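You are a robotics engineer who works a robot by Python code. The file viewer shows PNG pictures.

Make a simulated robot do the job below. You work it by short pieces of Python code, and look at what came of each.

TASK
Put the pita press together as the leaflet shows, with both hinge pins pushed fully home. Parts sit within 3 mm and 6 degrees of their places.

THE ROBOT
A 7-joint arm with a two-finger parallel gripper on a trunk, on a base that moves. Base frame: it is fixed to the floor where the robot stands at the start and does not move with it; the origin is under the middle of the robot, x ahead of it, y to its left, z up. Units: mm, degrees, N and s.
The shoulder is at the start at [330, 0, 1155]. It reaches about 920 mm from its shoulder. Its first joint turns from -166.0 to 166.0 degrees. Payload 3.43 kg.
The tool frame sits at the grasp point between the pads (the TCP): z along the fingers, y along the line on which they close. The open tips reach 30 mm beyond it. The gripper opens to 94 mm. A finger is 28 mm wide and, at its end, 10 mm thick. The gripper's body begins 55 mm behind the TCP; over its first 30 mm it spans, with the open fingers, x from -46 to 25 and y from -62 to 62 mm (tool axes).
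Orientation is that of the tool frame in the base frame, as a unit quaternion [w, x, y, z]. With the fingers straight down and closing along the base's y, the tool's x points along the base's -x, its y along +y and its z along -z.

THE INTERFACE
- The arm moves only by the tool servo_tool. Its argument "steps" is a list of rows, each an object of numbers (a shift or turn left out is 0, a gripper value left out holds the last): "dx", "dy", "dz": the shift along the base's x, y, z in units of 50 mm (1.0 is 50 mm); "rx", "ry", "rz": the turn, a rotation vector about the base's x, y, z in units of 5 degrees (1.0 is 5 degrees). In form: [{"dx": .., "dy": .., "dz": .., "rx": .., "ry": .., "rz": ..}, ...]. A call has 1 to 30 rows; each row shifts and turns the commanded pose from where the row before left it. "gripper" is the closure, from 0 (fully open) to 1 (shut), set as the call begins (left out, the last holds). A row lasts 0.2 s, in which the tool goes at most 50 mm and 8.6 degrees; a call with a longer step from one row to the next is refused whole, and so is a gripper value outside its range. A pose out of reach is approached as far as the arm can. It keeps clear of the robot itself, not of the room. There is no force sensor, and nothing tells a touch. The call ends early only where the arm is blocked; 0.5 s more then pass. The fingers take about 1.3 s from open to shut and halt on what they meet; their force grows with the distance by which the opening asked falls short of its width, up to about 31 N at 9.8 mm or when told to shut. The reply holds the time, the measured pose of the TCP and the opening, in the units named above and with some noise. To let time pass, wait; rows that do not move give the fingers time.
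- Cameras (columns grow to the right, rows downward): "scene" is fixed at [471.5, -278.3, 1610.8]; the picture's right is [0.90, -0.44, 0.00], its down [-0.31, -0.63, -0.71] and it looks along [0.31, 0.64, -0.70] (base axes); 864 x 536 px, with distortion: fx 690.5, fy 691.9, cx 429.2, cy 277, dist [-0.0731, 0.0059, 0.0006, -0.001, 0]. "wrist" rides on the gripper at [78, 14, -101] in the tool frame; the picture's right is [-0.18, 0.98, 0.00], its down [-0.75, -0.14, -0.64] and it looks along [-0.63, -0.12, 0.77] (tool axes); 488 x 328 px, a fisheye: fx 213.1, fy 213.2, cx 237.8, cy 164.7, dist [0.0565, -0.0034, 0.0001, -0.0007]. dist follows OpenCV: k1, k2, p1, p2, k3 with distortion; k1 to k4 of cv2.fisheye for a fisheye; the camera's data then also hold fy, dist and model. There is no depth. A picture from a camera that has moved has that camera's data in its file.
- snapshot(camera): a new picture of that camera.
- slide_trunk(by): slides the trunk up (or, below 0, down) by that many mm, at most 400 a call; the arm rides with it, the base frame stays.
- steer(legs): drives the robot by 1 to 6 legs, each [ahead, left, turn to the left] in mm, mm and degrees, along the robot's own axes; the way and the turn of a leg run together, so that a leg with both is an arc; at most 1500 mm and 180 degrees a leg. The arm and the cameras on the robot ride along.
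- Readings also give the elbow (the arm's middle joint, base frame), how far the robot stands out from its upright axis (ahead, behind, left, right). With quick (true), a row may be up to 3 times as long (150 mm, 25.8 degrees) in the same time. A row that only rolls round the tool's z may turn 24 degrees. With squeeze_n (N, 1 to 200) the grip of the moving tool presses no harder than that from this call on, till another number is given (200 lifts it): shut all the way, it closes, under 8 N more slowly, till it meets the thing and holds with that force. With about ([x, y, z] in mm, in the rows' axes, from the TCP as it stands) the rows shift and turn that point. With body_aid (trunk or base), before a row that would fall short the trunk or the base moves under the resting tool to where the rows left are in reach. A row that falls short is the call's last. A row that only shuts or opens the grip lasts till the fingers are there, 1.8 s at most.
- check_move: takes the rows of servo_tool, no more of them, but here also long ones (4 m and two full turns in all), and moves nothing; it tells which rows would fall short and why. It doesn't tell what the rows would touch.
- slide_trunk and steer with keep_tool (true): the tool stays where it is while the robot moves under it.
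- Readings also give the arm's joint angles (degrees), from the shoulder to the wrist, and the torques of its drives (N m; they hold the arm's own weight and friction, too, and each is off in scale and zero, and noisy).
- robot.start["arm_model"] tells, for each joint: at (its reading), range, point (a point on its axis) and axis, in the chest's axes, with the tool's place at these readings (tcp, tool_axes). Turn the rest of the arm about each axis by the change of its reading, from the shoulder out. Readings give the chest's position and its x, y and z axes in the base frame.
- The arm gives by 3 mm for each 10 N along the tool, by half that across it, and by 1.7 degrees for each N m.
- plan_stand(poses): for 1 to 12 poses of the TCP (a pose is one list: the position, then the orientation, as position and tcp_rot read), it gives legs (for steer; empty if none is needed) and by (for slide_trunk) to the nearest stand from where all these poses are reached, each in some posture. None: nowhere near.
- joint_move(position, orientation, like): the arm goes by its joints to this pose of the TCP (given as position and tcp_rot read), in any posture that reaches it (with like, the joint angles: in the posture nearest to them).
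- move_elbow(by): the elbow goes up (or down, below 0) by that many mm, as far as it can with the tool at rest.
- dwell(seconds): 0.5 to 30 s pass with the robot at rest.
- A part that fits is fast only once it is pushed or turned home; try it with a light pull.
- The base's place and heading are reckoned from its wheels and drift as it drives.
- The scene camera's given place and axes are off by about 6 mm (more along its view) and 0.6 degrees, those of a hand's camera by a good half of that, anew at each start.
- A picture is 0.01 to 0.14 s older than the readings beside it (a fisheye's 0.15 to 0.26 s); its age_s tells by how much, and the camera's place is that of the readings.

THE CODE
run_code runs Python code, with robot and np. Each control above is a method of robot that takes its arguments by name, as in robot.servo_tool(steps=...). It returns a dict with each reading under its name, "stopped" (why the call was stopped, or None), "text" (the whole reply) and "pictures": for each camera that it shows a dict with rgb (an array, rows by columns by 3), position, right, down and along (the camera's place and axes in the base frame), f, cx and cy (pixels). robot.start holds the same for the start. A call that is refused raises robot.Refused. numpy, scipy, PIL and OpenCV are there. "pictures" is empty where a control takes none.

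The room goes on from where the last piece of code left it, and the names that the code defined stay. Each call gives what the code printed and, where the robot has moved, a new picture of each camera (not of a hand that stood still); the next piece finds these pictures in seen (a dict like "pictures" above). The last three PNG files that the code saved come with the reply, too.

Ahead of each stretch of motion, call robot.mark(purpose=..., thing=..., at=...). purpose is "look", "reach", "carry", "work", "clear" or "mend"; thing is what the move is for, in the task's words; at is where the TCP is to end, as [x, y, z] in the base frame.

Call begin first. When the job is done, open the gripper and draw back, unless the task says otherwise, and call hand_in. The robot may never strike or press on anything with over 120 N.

Request:
begin()

```text
The code runs in /workdir/runs/start0.
t: 0.0
position: [308.3, 578.0, 1116.8]
tcp_rot: [0.0, 0.0, 1.0, 0.0]
width: 94.1
joint angles: [-124.7, 92.5, 63.1, 63.6, -79.7, -115.2, 62.8]
joint torques: [-1.69, 20.41, -12.39, -0.99, -0.94, 0.13, 0.36]
elbow: [145.6, 321.6, 1189.6]
trunk travel left (down, up): [-350.0, 260.0]
robot x, y, heading: [0.4, 3.2, -0.3]
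stands out: [554.0, 450.0, 661.0, 290.0]
chest position: [329.7, -0.5, 1154.2]
chest axes: [[1.0, 0.0, 0.0], [0.0, 1.0, -0.0002], [0.0, 0.0002, 1.0]]
at 0 s; pictures: scene, wrist
```

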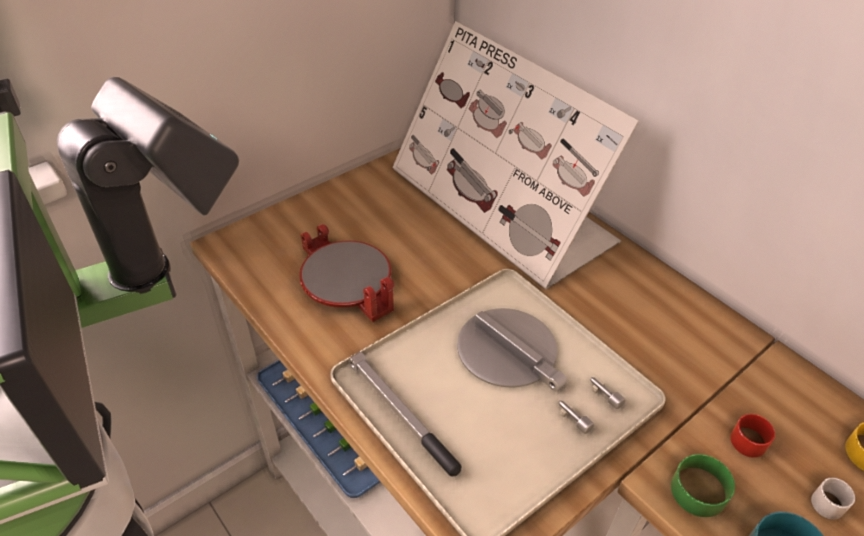

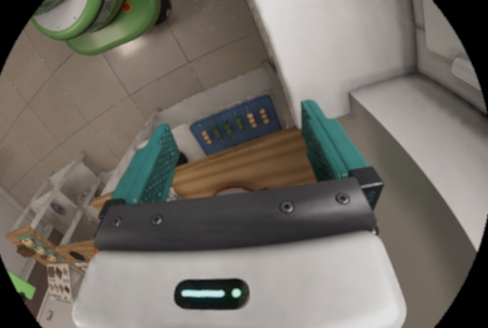

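```python
from PIL import Image
import cv2
print({k:(v if k not in('pictures','text') else None) for k,v in robot.start.items()})
for k,p in robot.start['pictures'].items():
    print(k,{a:b for a,b in p.items() if a!='rgb'})
S0=robot.start['pictures']['scene']
im=Image.fromarray(S0['rgb'])
def crop(im,box,s,name):
    if isinstance(im,np.ndarray): im=Image.fromarray(im)
    c=im.crop(box); c=c.resize((int(c.width*s),int(c.height*s)),Image.LANCZOS); c.save(name)
crop(im,(380,10,650,300),4.5,'leaf.png')
crop(im,(280,210,420,330),8,'base.png')
crop(im,(320,260,680,536),3.5,'tray.png')
```

```text
{'stopped': None, 'text': None, 't': 0.0, 'position': [308.3, 578.0, 1116.8], 'tcp_rot': [0.0, 0.0, 1.0, 0.0], 'width': 94.1, 'joint angles': [-124.7, 92.5, 63.1, 63.6, -79.7, -115.2, 62.8], 'joint torques': [-1.69, 20.41, -12.39, -0.99, -0.94, 0.13, 0.36], 'elbow': [145.6, 321.6, 1189.6], 'trunk travel left (down, up)': [-350.0, 260.0], 'robot x, y, heading': [0.4, 3.2, -0.3], 'stands out': [554.0, 450.0, 661.0, 290.0], 'chest position': [329.7, -0.5, 1154.2], 'chest axes': [[1.0, 0.0, 0.0], [0.0, 1.0, -0.0002], [0.0, 0.0002, 1.0]], 'pictures': None, 'arm_model': {'at': [-124.73, 92.54, 63.06, 63.58, -79.71, -115.17, 62.84], 'range': [[-164.0, 164.0], [-66.0, 124.0], [-147.0, 147.0], [2.0, 147.0], [-164.0, 164.0], [-115.0, 115.0], [-172.0, 172.0]], 'point': [[-0.1, -0.2, 100.2], [-0.1, -0.2, 0.2], [-63.4, 91.2, 5.2], [-183.3, 322.8, 33.7], [-171.4, 427.0, 72.4], [-21.4, 577.6, 167.6], [-21.4, 577.6, 97.6]], 'axis': [[0.0, 0.0002, -1.0], [0.8218, 0.5698, 0.0001], [-0.5692, 0.821, 0.0445], [0.3498, 0.2908, -0.8905], [0.4131, 0.8053, 0.4253], [0.8898, -0.4564, -0.0001], [-0.0001, 0.0001, -1.0]], 'slides': [False, False, False, False, False, False, False], 'tcp': [-21.5, 577.7, -37.4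], 'tool_axes': [[-1.0, 0.0, 0.0001], [0.0, 1.0, 0.0001], [-0.0001, 0.0001, -1.0]]}}
scene {'position': array([ 471.5, -278.3, 1610.8]), 'right': array([ 0.8985, -0.439 ,  0.    ]), 'down': array([-0.3077, -0.6298, -0.7133]), 'along': array([ 0.3131,  0.6409, -0.7009]), 'f': 690.5, 'cx': 429.2, 'cy': 277.0, 'fy': 691.9, 'dist': array([-0.0731,  0.0059,  0.0006, -0.001 ,  0.    ]), 'model': 'radial', 'age_s': 0.082}
wrist {'position': array([ 231.4,  593.7, 1218. ]), 'right': array([0.1854, 0.9827, 0.0012]), 'down': array([ 0.7533, -0.1429,  0.642 ]), 'along': array([ 0.6311, -0.1181, -0.7667]), 'f': 213.1, 'cx': 237.8, 'cy': 164.7, 'fy': 213.2, 'dist': array([ 0.0565, -0.0034,  0.0001, -0.0007]), 'model': 'fisheye', 'age_s': 0.167}
at 0 s; pictures: leaf.png, base.png, tray.png
```

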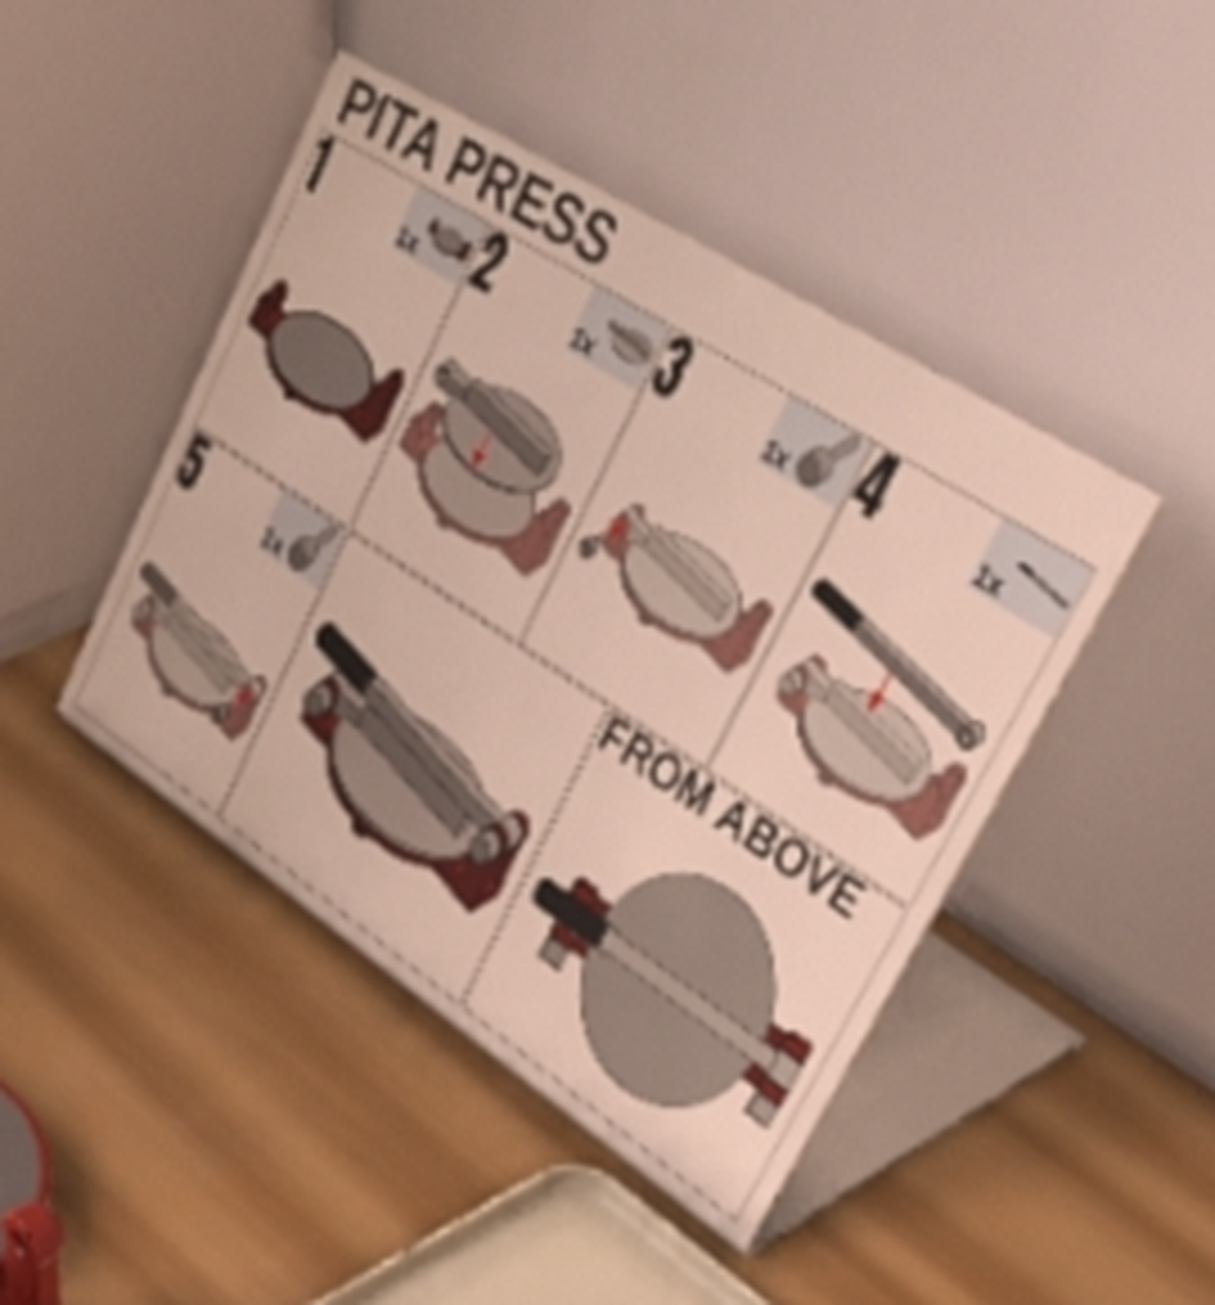

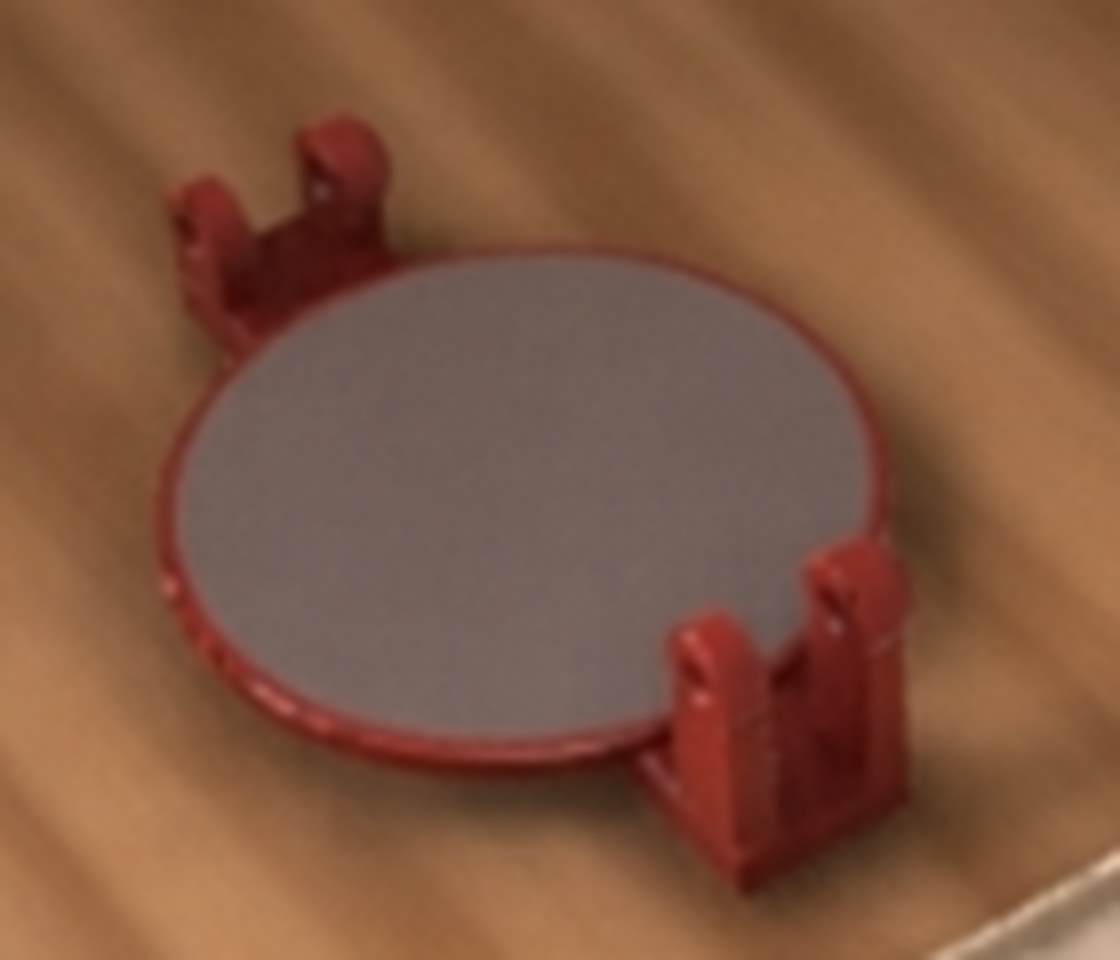

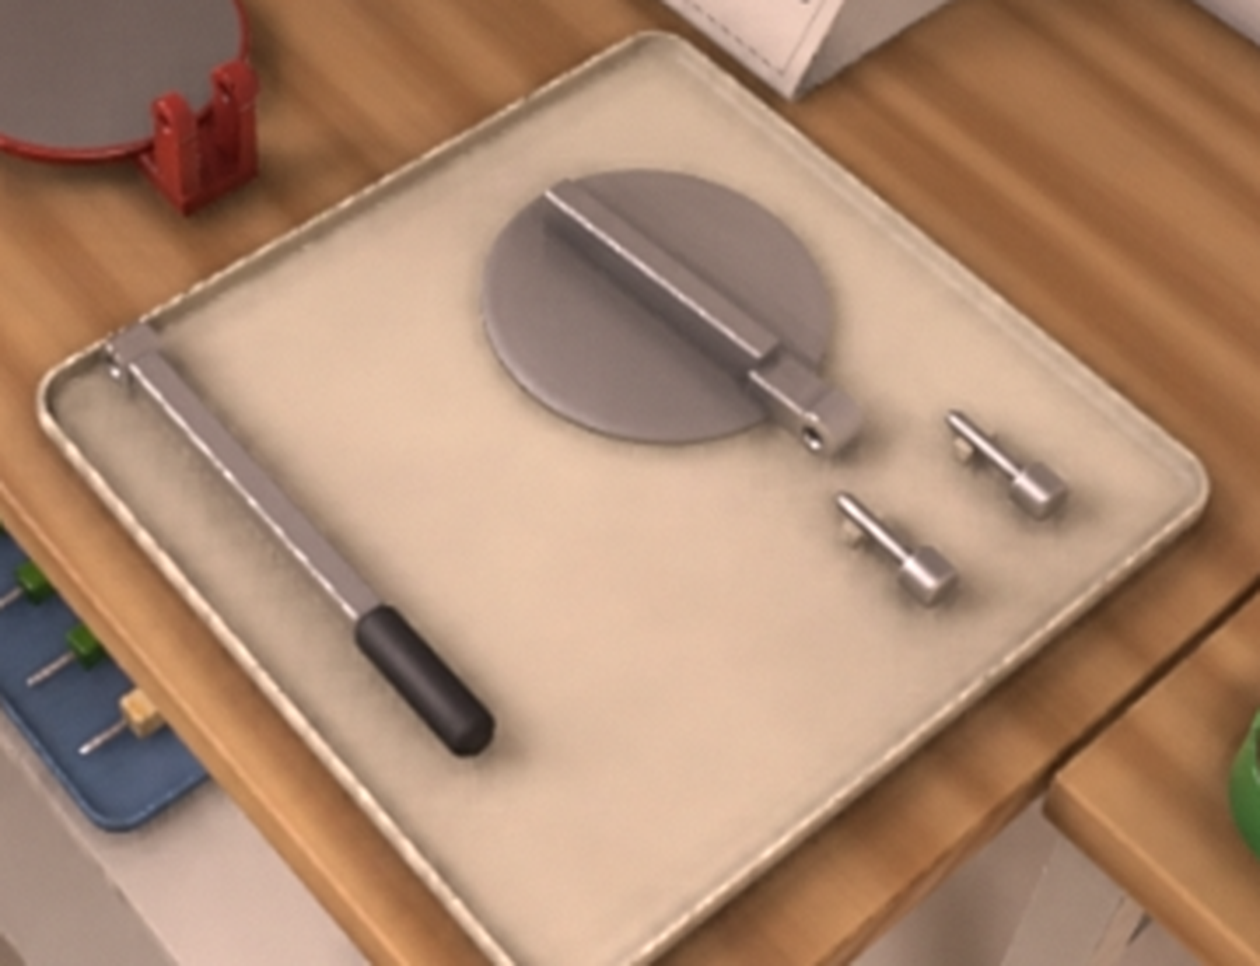

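```python
from scipy.spatial.transform import Rotation as Rot
from scipy.optimize import least_squares
def avg(cam,n=8):
    acc=[];P=None
    for i in range(n):
        r=robot.snapshot(camera=cam); P=dict(r['pictures'][cam]); acc.append(P['rgb'].astype(np.float32))
    P['rgb']=np.clip(np.mean(acc,0)+.5,0,255).astype(np.uint8); P['f32']=np.mean(acc,0); P['r']={k:v for k,v in r.items() if k not in('pictures','text')}
    return P
def Kof(P): return np.array([[P['f'],0,P['cx']],[0,P['fy'],P['cy']],[0,0,1.]])
def Rof(P):
    M=np.array([P['right'],P['down'],P['along']],float); U,_,V=np.linalg.svd(M); return U@V
def proj(P,X):
    X=np.atleast_2d(np.array(X,float)); c=(X-P['position'])@Rof(P).T
    if P['model']=='fisheye':
        r=np.hypot(c[:,0],c[:,1]); th=np.arctan2(r,c[:,2]); k=P['dist']
        td=th*(1+k[0]*th**2+k[1]*th**4+k[2]*th**6+k[3]*th**8); s=td/np.maximum(r,1e-9)
        return np.c_[P['f']*c[:,0]*s+P['cx'],P['fy']*c[:,1]*s+P['cy']]
    x=c[:,0]/c[:,2];y=c[:,1]/c[:,2];k1,k2,p1,p2,k3=P['dist'];r2=x*x+y*y
    d=1+k1*r2+k2*r2**2+k3*r2**3
    return np.c_[P['f']*(x*d+2*p1*x*y+p2*(r2+2*x*x))+P['cx'],P['fy']*(y*d+p1*(r2+2*y*y)+2*p2*x*y)+P['cy']]
def ray(P,uv):
    uv=np.atleast_2d(np.array(uv,float))
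    if P['model']=='fisheye':
        x=(uv[:,0]-P['cx'])/P['f'];y=(uv[:,1]-P['cy'])/P['fy'];td=np.hypot(x,y);k=P['dist'];th=td.copy()
        for i in range(20):
            th=th-(th*(1+k[0]*th**2+k[1]*th**4+k[2]*th**6+k[3]*th**8)-td)/(1+3*k[0]*th**2+5*k[1]*th**4+7*k[2]*th**6+9*k[3]*th**8)
        s=np.sin(th)/np.maximum(td,1e-9); d=np.c_[x*s,y*s,np.cos(th)]
    else:
        n=cv2.undistortPoints(uv.reshape(-1,1,2),Kof(P),np.array(P['dist'])).reshape(-1,2); d=np.c_[n,np.ones(len(n))]; d/=np.linalg.norm(d,axis=1)[:,None]
    return d@Rof(P)
def onz(P,uv,z):
    d=ray(P,uv); t=(z-P['position'][2])/d[:,2]; return P['position']+d*t[:,None]
def tri(obs):
    A=np.zeros((3,3));b=np.zeros(3)
    for P,uv in obs:
        d=ray(P,uv)[0];M=np.eye(3)-np.outer(d,d);A+=M;b+=M@P['position']
    X=np.linalg.solve(A,b); return X,[np.round(proj(P,X)[0]-uv,1) for P,uv in obs]
def ortho(P,x0,x1,y0,y1,z,s,name=None):
    # picture: up=+x, left=+y
    xs=np.arange(x1,x0,-1/s);ys=np.arange(y1,y0,-1/s)
    X,Y=np.meshgrid(xs,ys,indexing='ij');uv=proj(P,np.c_[X.ravel(),Y.ravel(),np.full(X.size,z)]).astype(np.float32)
    o=cv2.remap(P['rgb'],uv[:,0].reshape(X.shape),uv[:,1].reshape(X.shape),cv2.INTER_CUBIC)
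    if name: Image.fromarray(o).save(name)
    return o
np.set_printoptions(precision=2,suppress=True,linewidth=150)
S0=avg('scene',12); W0=avg('wrist',8)
src=np.float32([[455.3,21.5],[637.5,120.5],[546.5,288],[393,167.5]])
H=cv2.getPerspectiveTransform(src,np.float32([[0,0],[1500,0],[1500,1100],[0,1100]]))
L=cv2.warpPerspective(S0['f32'],H,(1500,1100),flags=cv2.INTER_LANCZOS4)
L=L+1.0*(L-cv2.GaussianBlur(L,(0,0),7))
Image.fromarray(np.clip(L*1.1,0,255).astype(np.uint8)).save('leaf.png')
crop(W0['rgb'],(0,0,488,328),3,'w.png')
crop(S0['rgb'],(0,0,864,536),2,'s.png')
print(S0['r']['t'])
```

```text
Traceback (most recent call last):
  File "code2", line 55, in <module>
    print(S0['r']['t'])
          ~~~~~~~^^^^^
KeyError: 't'
at 0 s; pictures: leaf.png, w.png, s.png
```

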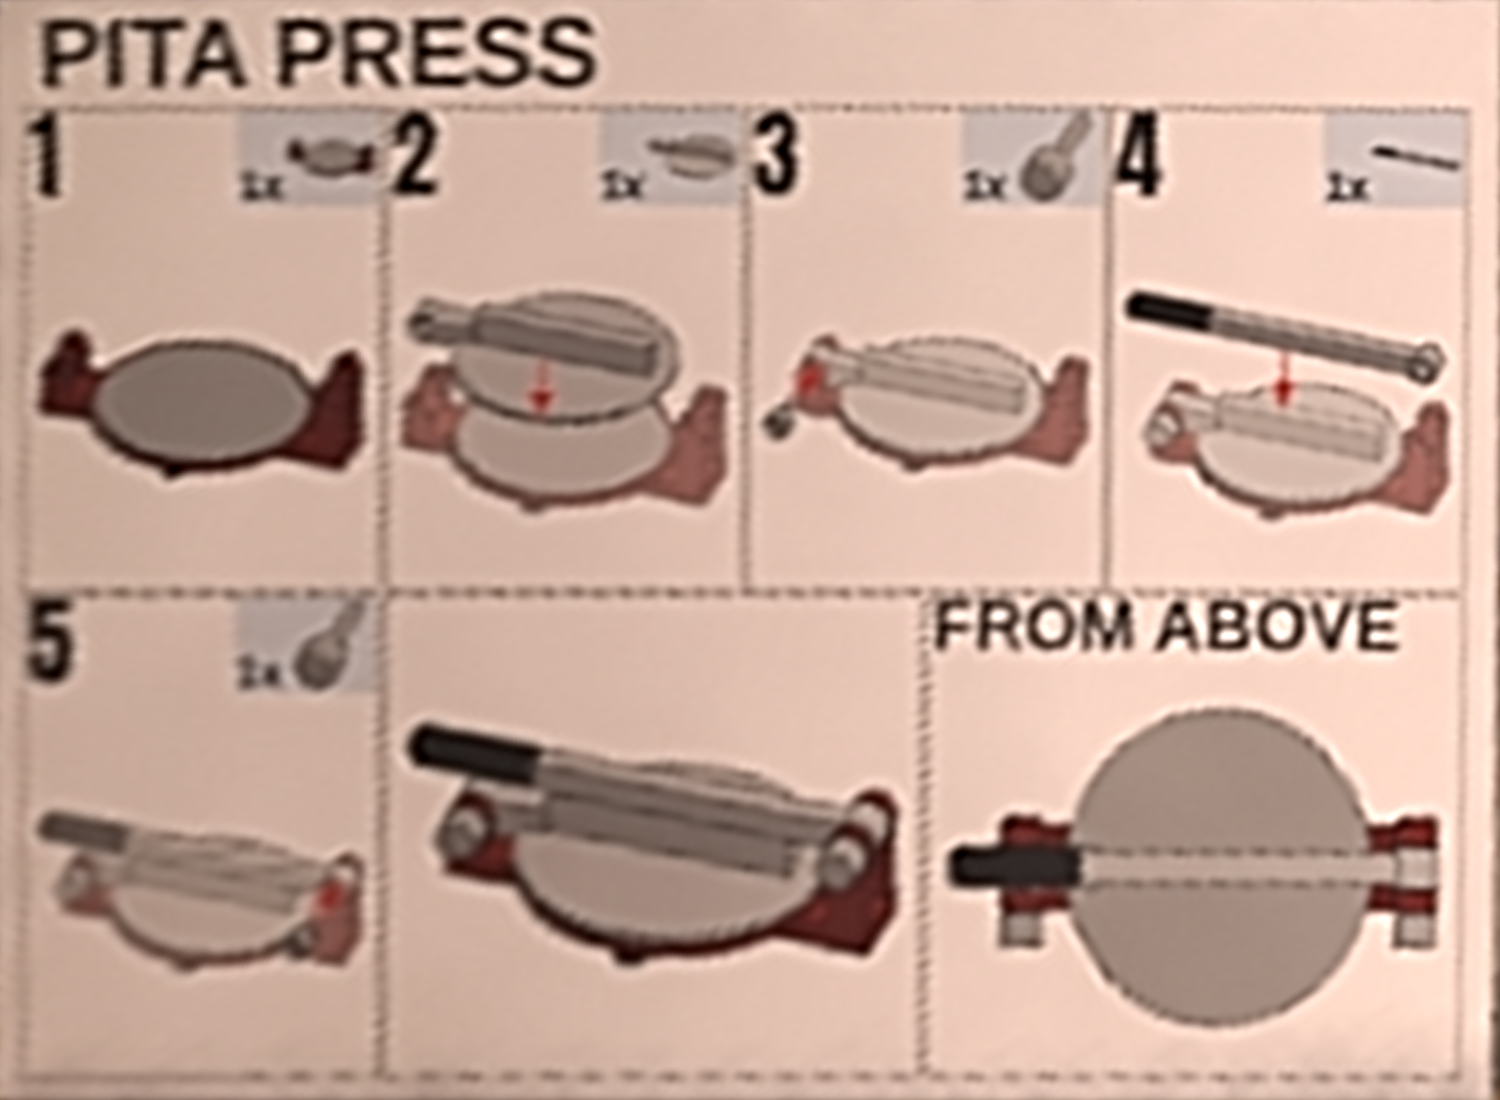

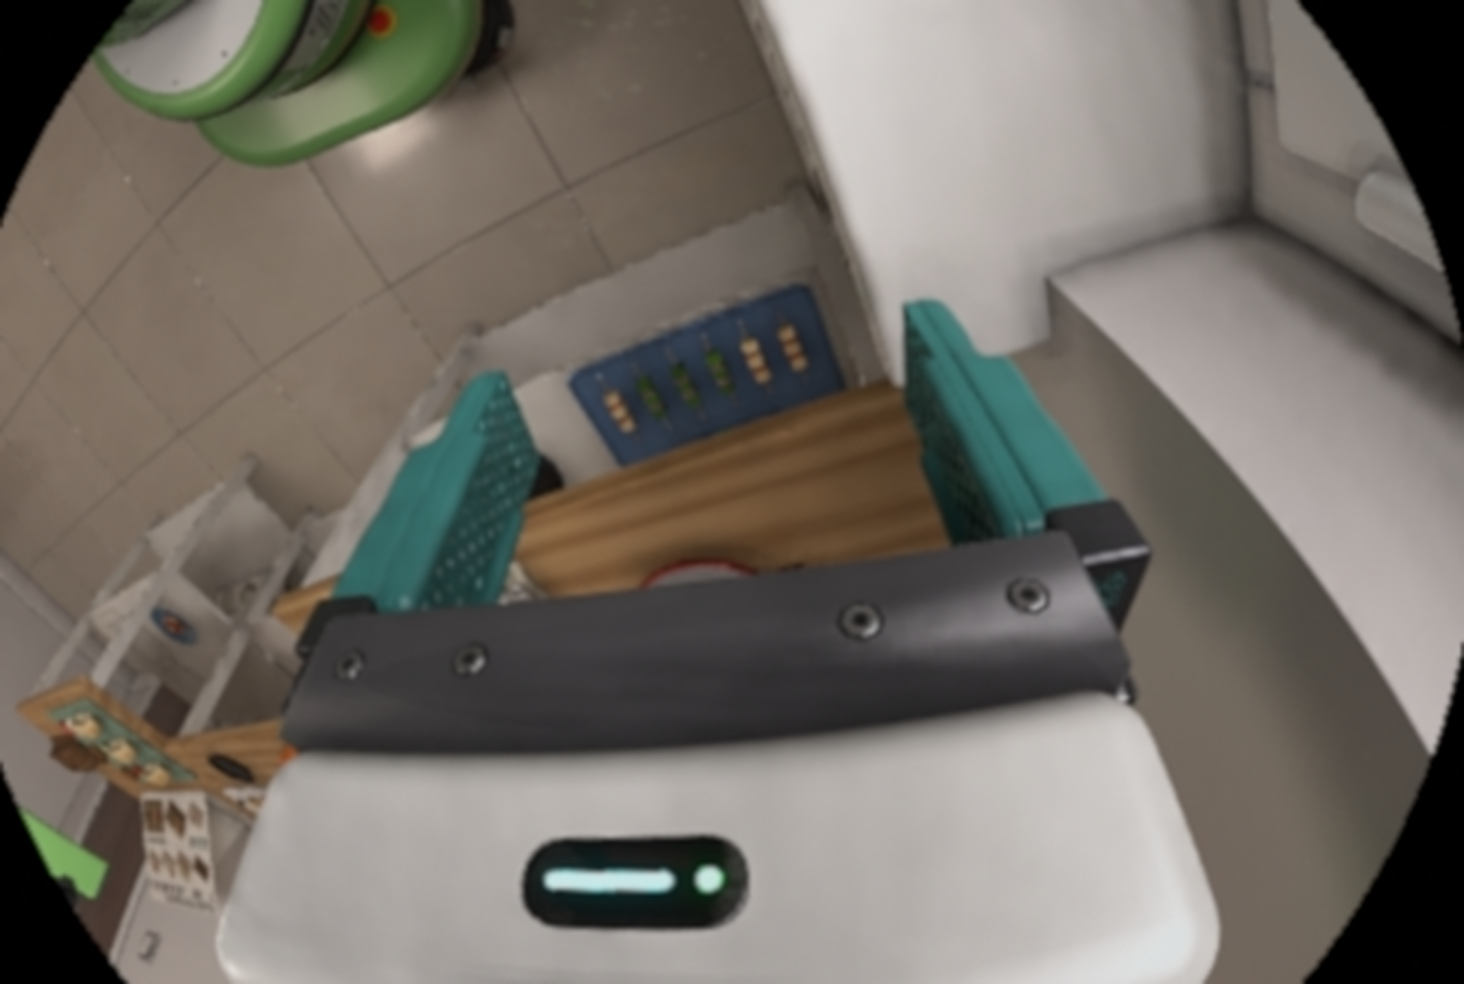

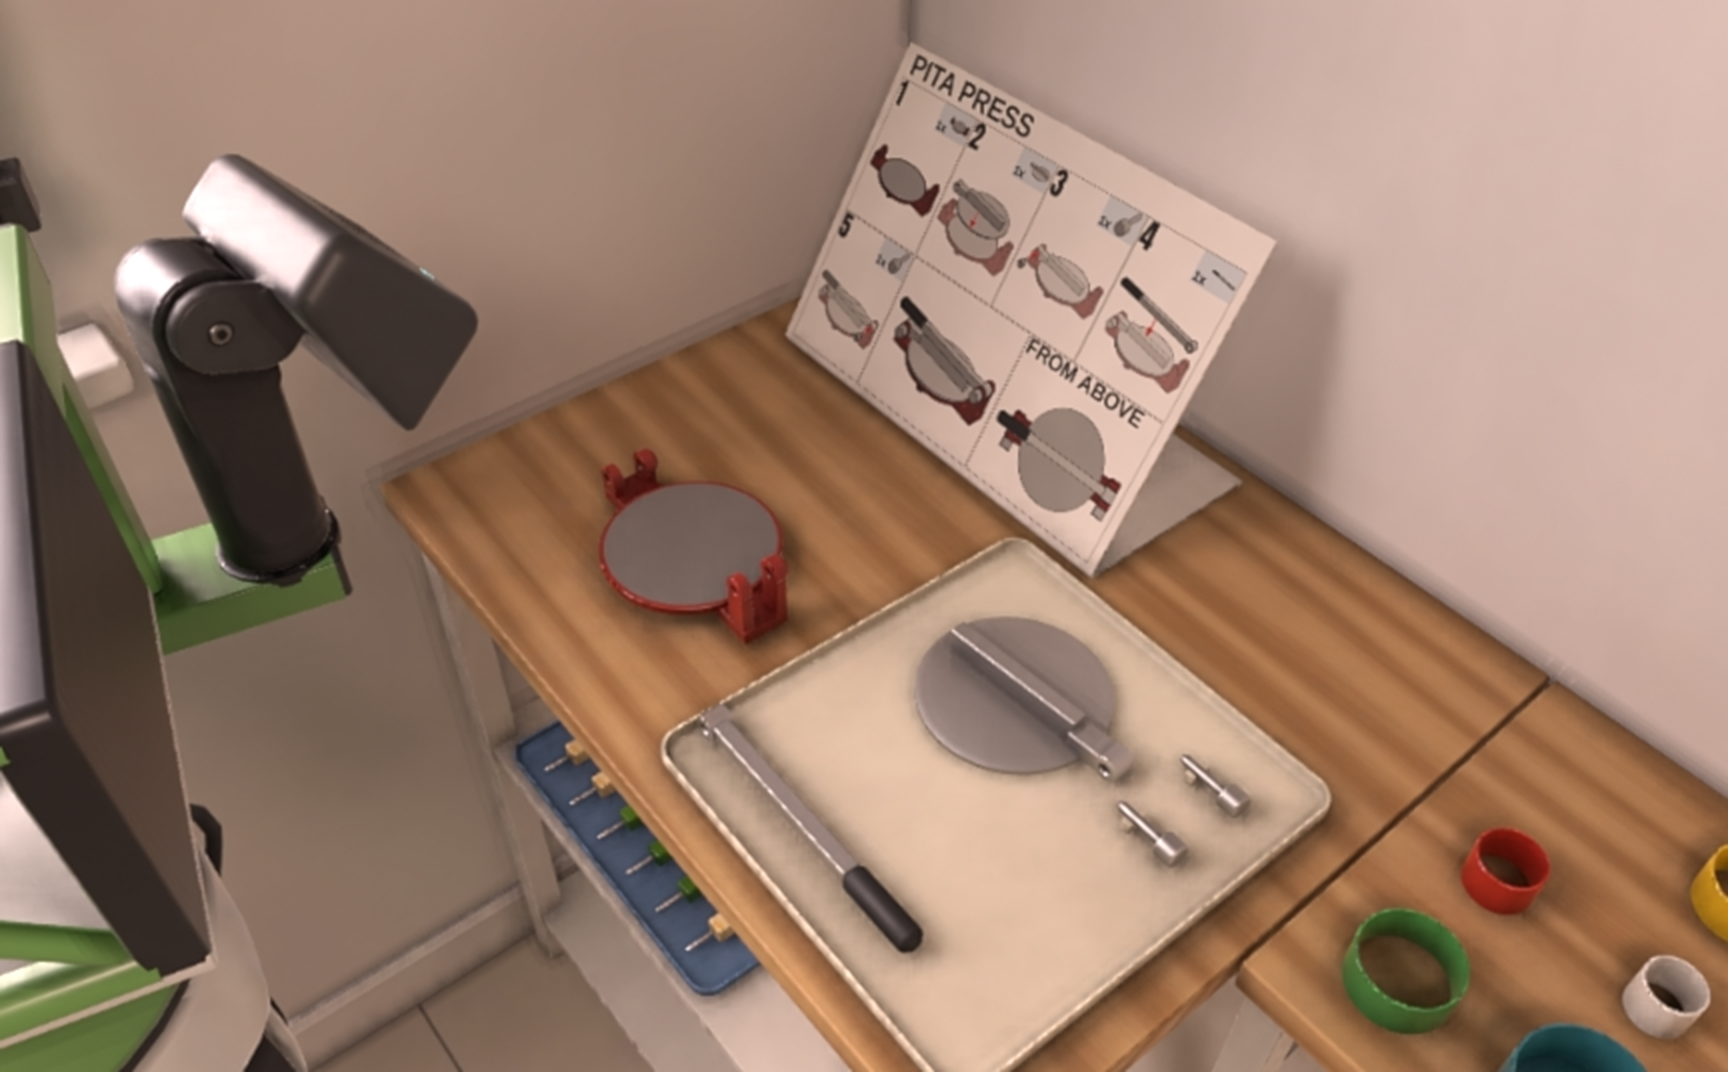

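```python
print(S0['r'])
print(tri([(S0,(258,374)),(W0,(805/3,287/3))]))
print(tri([(S0,(352,497)),(W0,(572/3,380/3))]))
print(tri([(S0,(331,374)),(W0,(515/3,565/3))]))
for z in (760,800,850,900,950):
    print(z,'scene edge',onz(S0,[(196,245),(300,382),(370,470)],z)[:,:2].ravel(),'wrist',onz(W0,[(880/3,392/3),(700/3,450/3),(540/3,508/3)],z)[:,:2].ravel())
crop(W0['rgb'],(150,100,330,220),8,'w.png')
```

```text
{'stopped': None, 'taken': ''}
(array([535.26, 650.6 , 484.82]), [array([-0.3,  0.3]), array([0.1, 0.2])])
(array([613.53, 325.3 , 465.02]), [array([ 0.9, -1.1]), array([-0.3, -0.5])])
(array([612.81, 332.91, 815.1 ]), [array([ 0.2, -0.3]), array([-0.1, -0.2])])
760 scene edge [499.17 766.3  574.04 381.08 612.58 195.79] wrist [524.2  682.1  556.19 520.93 594.27 354.35]
800 scene edge [497.87 717.19 569.22 350.08 605.95 173.5 ] wrist [498.62 674.38 527.82 527.28 562.58 375.25]
850 scene edge [496.24 655.8  563.19 311.33 597.66 145.64] wrist [466.66 664.73 492.36 535.23 522.97 401.38]
900 scene edge [494.61 594.41 557.16 272.58 589.37 117.77] wrist [434.7  655.08 456.91 543.17 483.35 427.51]
950 scene edge [492.99 533.02 551.14 233.83 581.07  89.91] wrist [402.73 645.43 421.45 551.12 443.74 453.64]
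at 0 s; pictures: w.png
```

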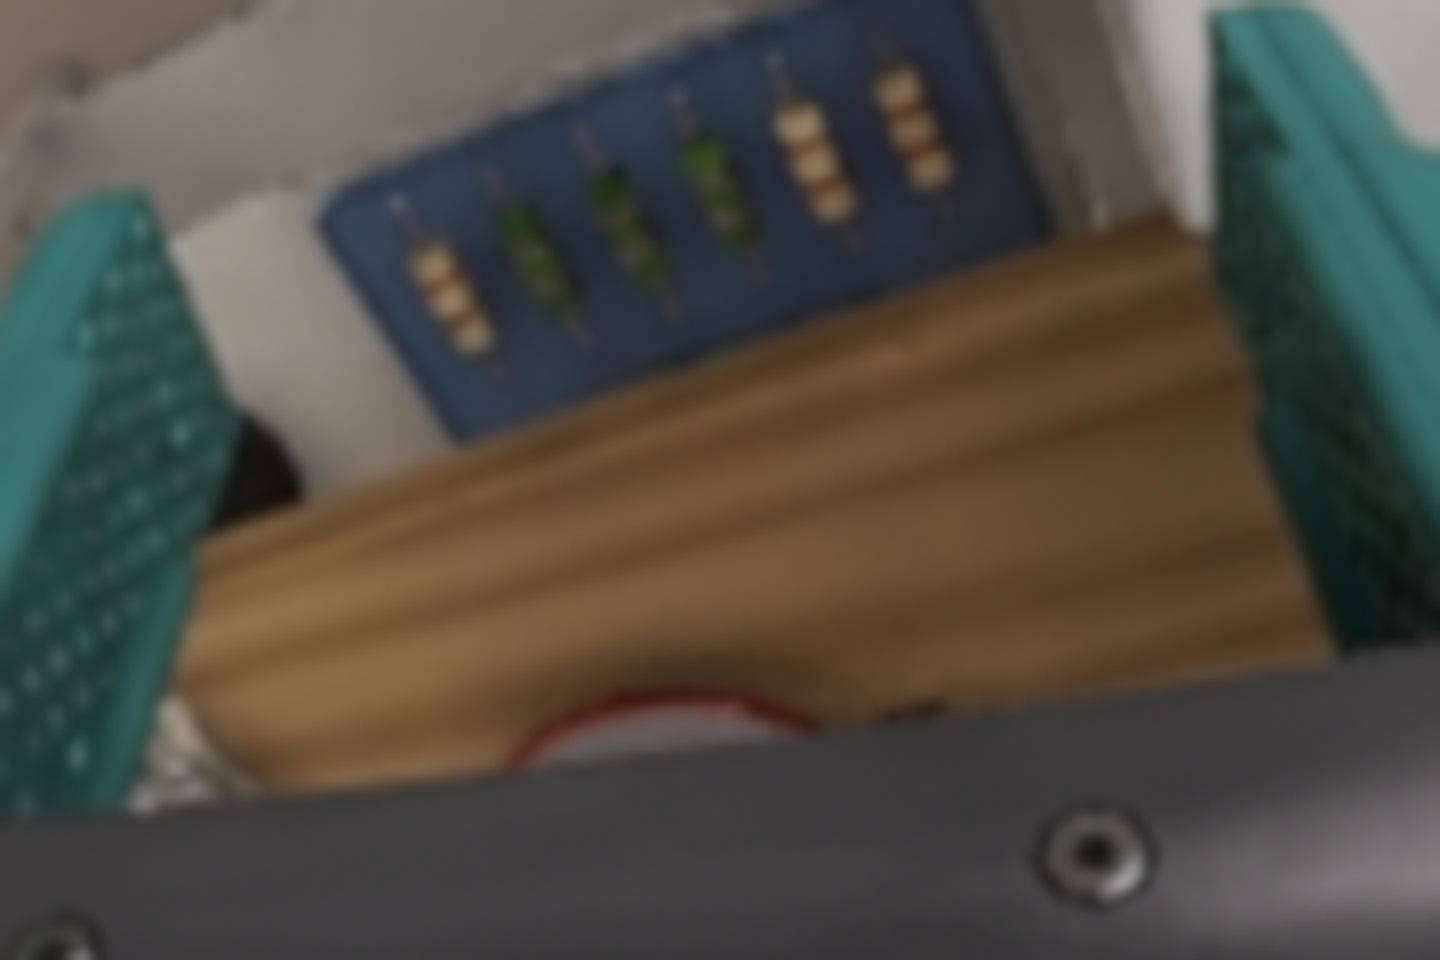

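```python
def grid(o,x0,x1,y0,y1,s,step=50):
    o=o.copy()
    for x in range(int(np.ceil(x0/step))*step,int(x1),step):
        r=int((x1-x)*s); cv2.line(o,(0,r),(12,r),(0,255,255),1); cv2.putText(o,str(x),(14,r+4),0,0.4,(0,255,255),1)
        for y in range(int(np.ceil(y0/step))*step,int(y1),step):
            c=int((y1-y)*s); cv2.drawMarker(o,(c,r),(0,255,255),cv2.MARKER_CROSS,5,1)
    for y in range(int(np.ceil(y0/step))*step,int(y1),step):
        c=int((y1-y)*s); cv2.putText(o,str(y),(c-12,12),0,0.4,(0,255,255),1)
    return o
def og(P,x0,x1,y0,y1,z,s,name,step=50):
    Image.fromarray(grid(ortho(P,x0,x1,y0,y1,z,s),x0,x1,y0,y1,s,step)).save(name)
og(S0,450,1150,-100,850,810,1.6,'o.png')
crop(S0['rgb'],(450,295,640,445),8,'a.png')
crop(S0['rgb'],(290,215,410,330),11,'b.png')
```

```text
at 0 s; pictures: o.png, a.png, b.png
```

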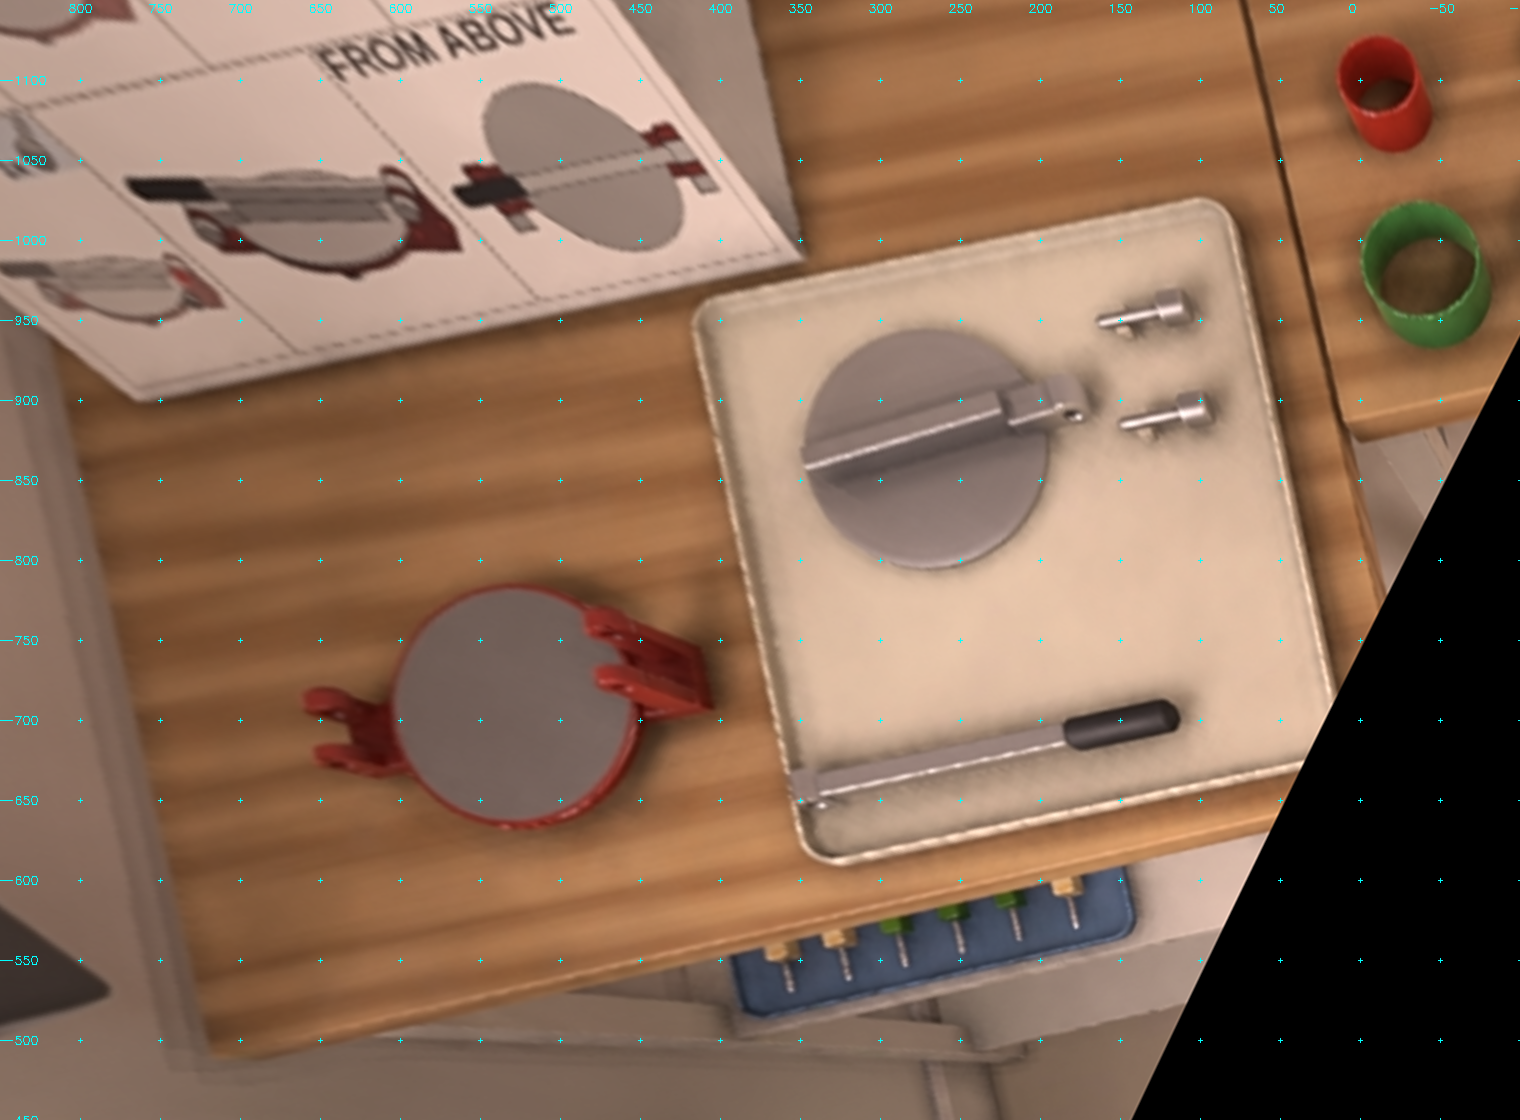

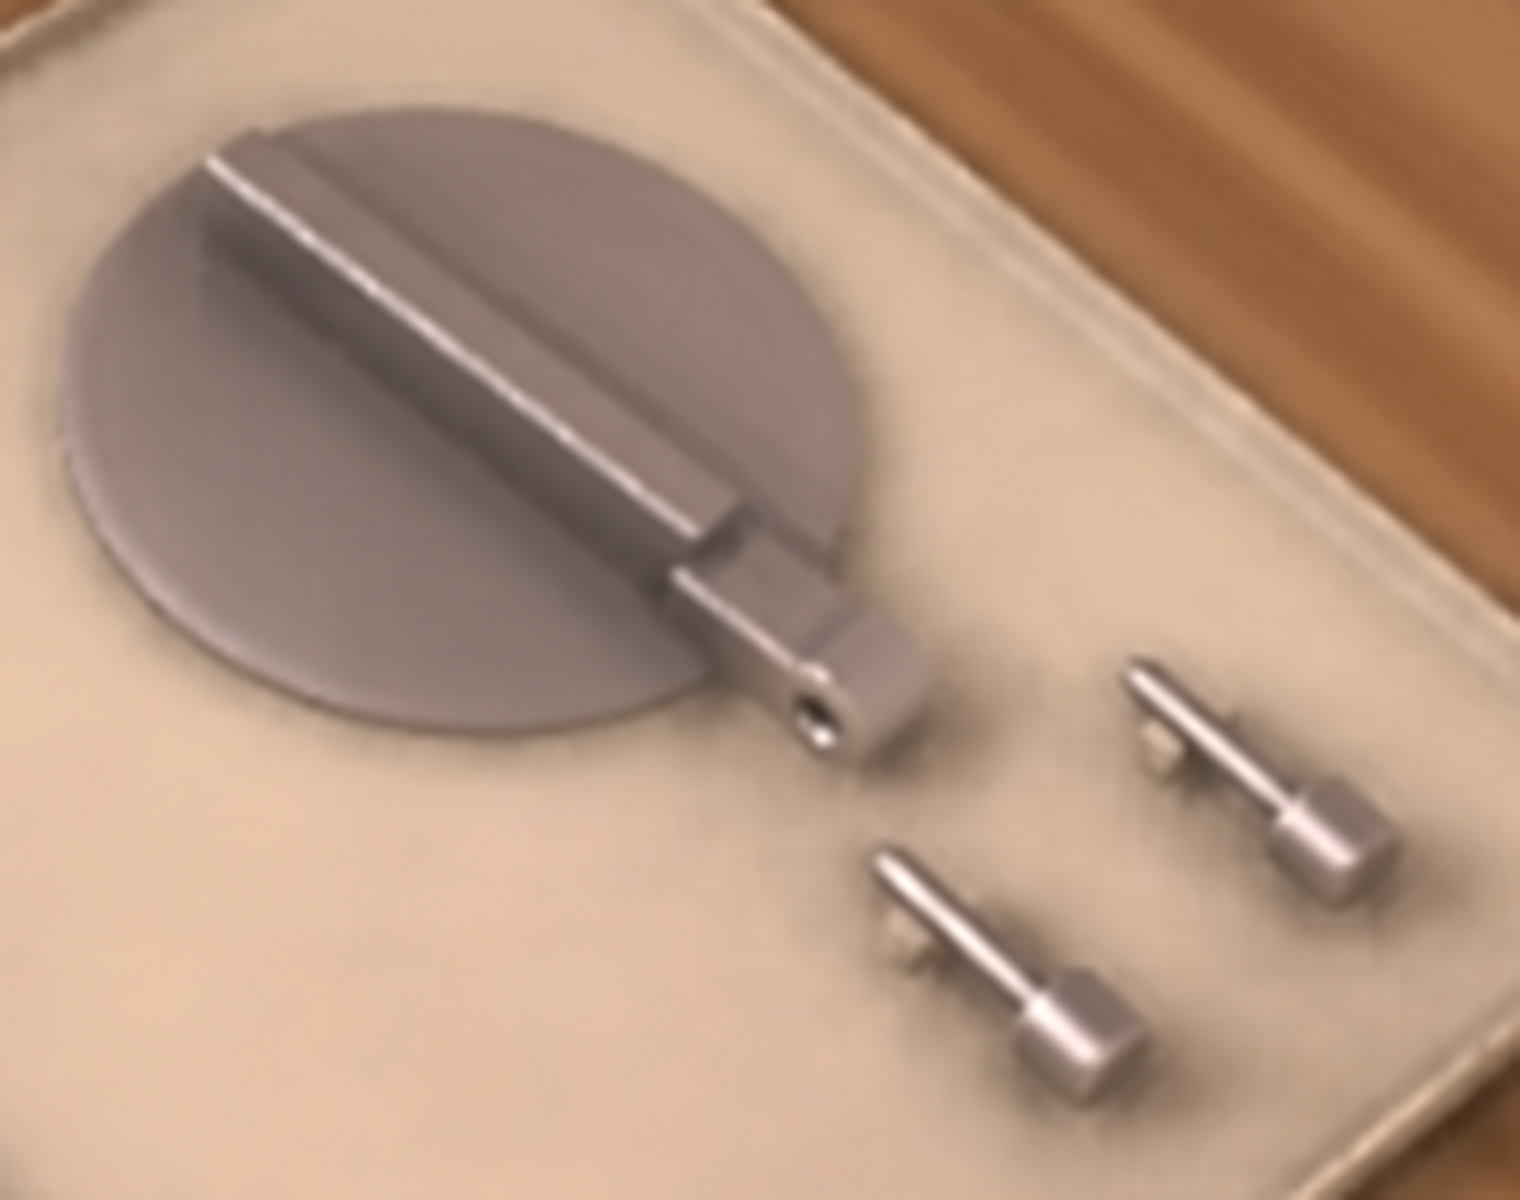

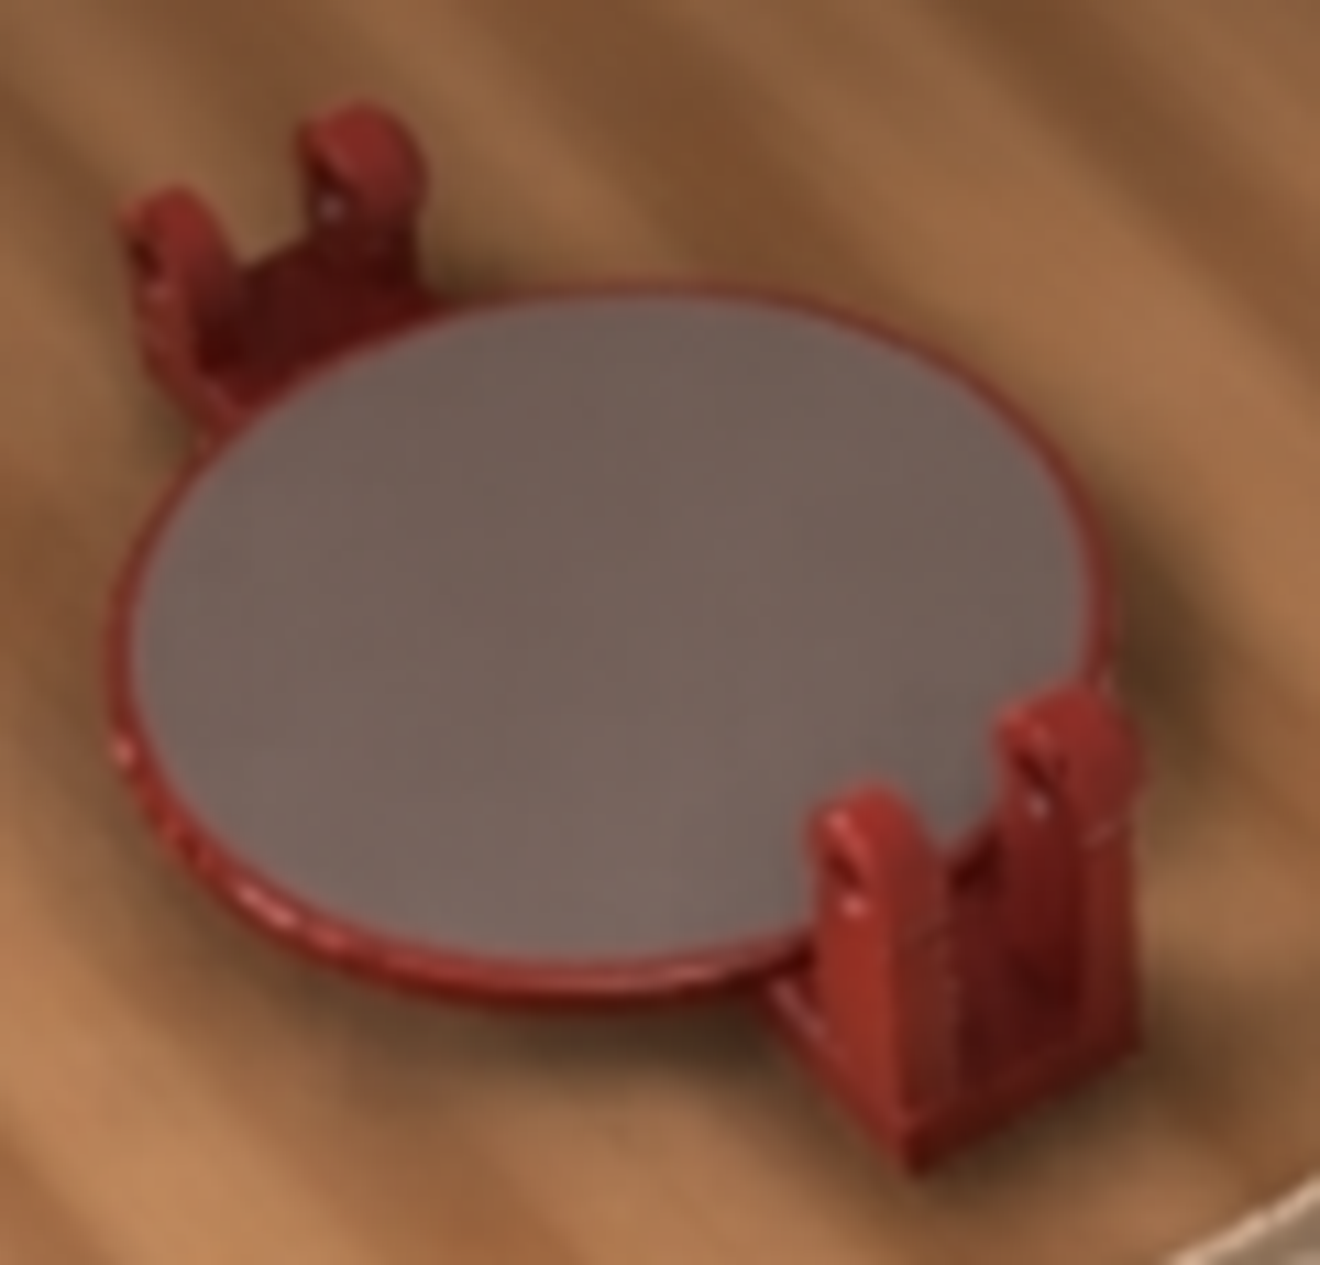

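```python
R0=Rot.from_quat([0,1,0,0])
def Ry(psi,tilt=0): return Rot.from_euler('z',psi,degrees=True)*R0*Rot.from_euler('y',tilt,degrees=True)
def q2R(q): return Rot.from_quat([q[1],q[2],q[3],q[0]])
def R2q(R): q=R.as_quat(); return [float(q[3]),float(q[0]),float(q[1]),float(q[2])]
def row(dp,rv):
    return dict(dx=float(dp[0]/50),dy=float(dp[1]/50),dz=float(dp[2]/50),rx=float(rv[0]/5),ry=float(rv[1]/5),rz=float(rv[2]/5))
def chk(wps,p0=(308.3,578,1116.8),psi0=0):
    rows=[];p=np.array(p0,float);ps=psi0
    for w in wps:
        rows.append(row(np.array(w[:3])-p,[0,0,w[3]-ps]));p=np.array(w[:3],float);ps=w[3]
    return robot.check_move(steps=rows)['text']
print(chk([(590,420,1000,50),(872,240,900,104),(872,240,845,104),(872,240,930,104),(790,380,950,12),(700,530,930,-78),(700,530,860,-78),(700,530,940,-78),(800,300,940,12),(890,100,900,102),(890,100,830,102),(890,100,930,102),(600,590,900,12),(600,590,870,12),(660,600,870,12)]))
print(chk([(600,590,900,12),(670,220,900,-78),(670,220,830,-78),(670,220,930,-78),(700,400,950,12),(705,520,930,102),(705,520,880,102),(705,520,950,102),(955,110,900,102),(955,110,830,102),(955,110,930,102),(650,400,900,12),(700,410,890,12)]))
```

```text
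every row is in reach
every row is in reach
at 0 s; pictures: scene, wrist
```

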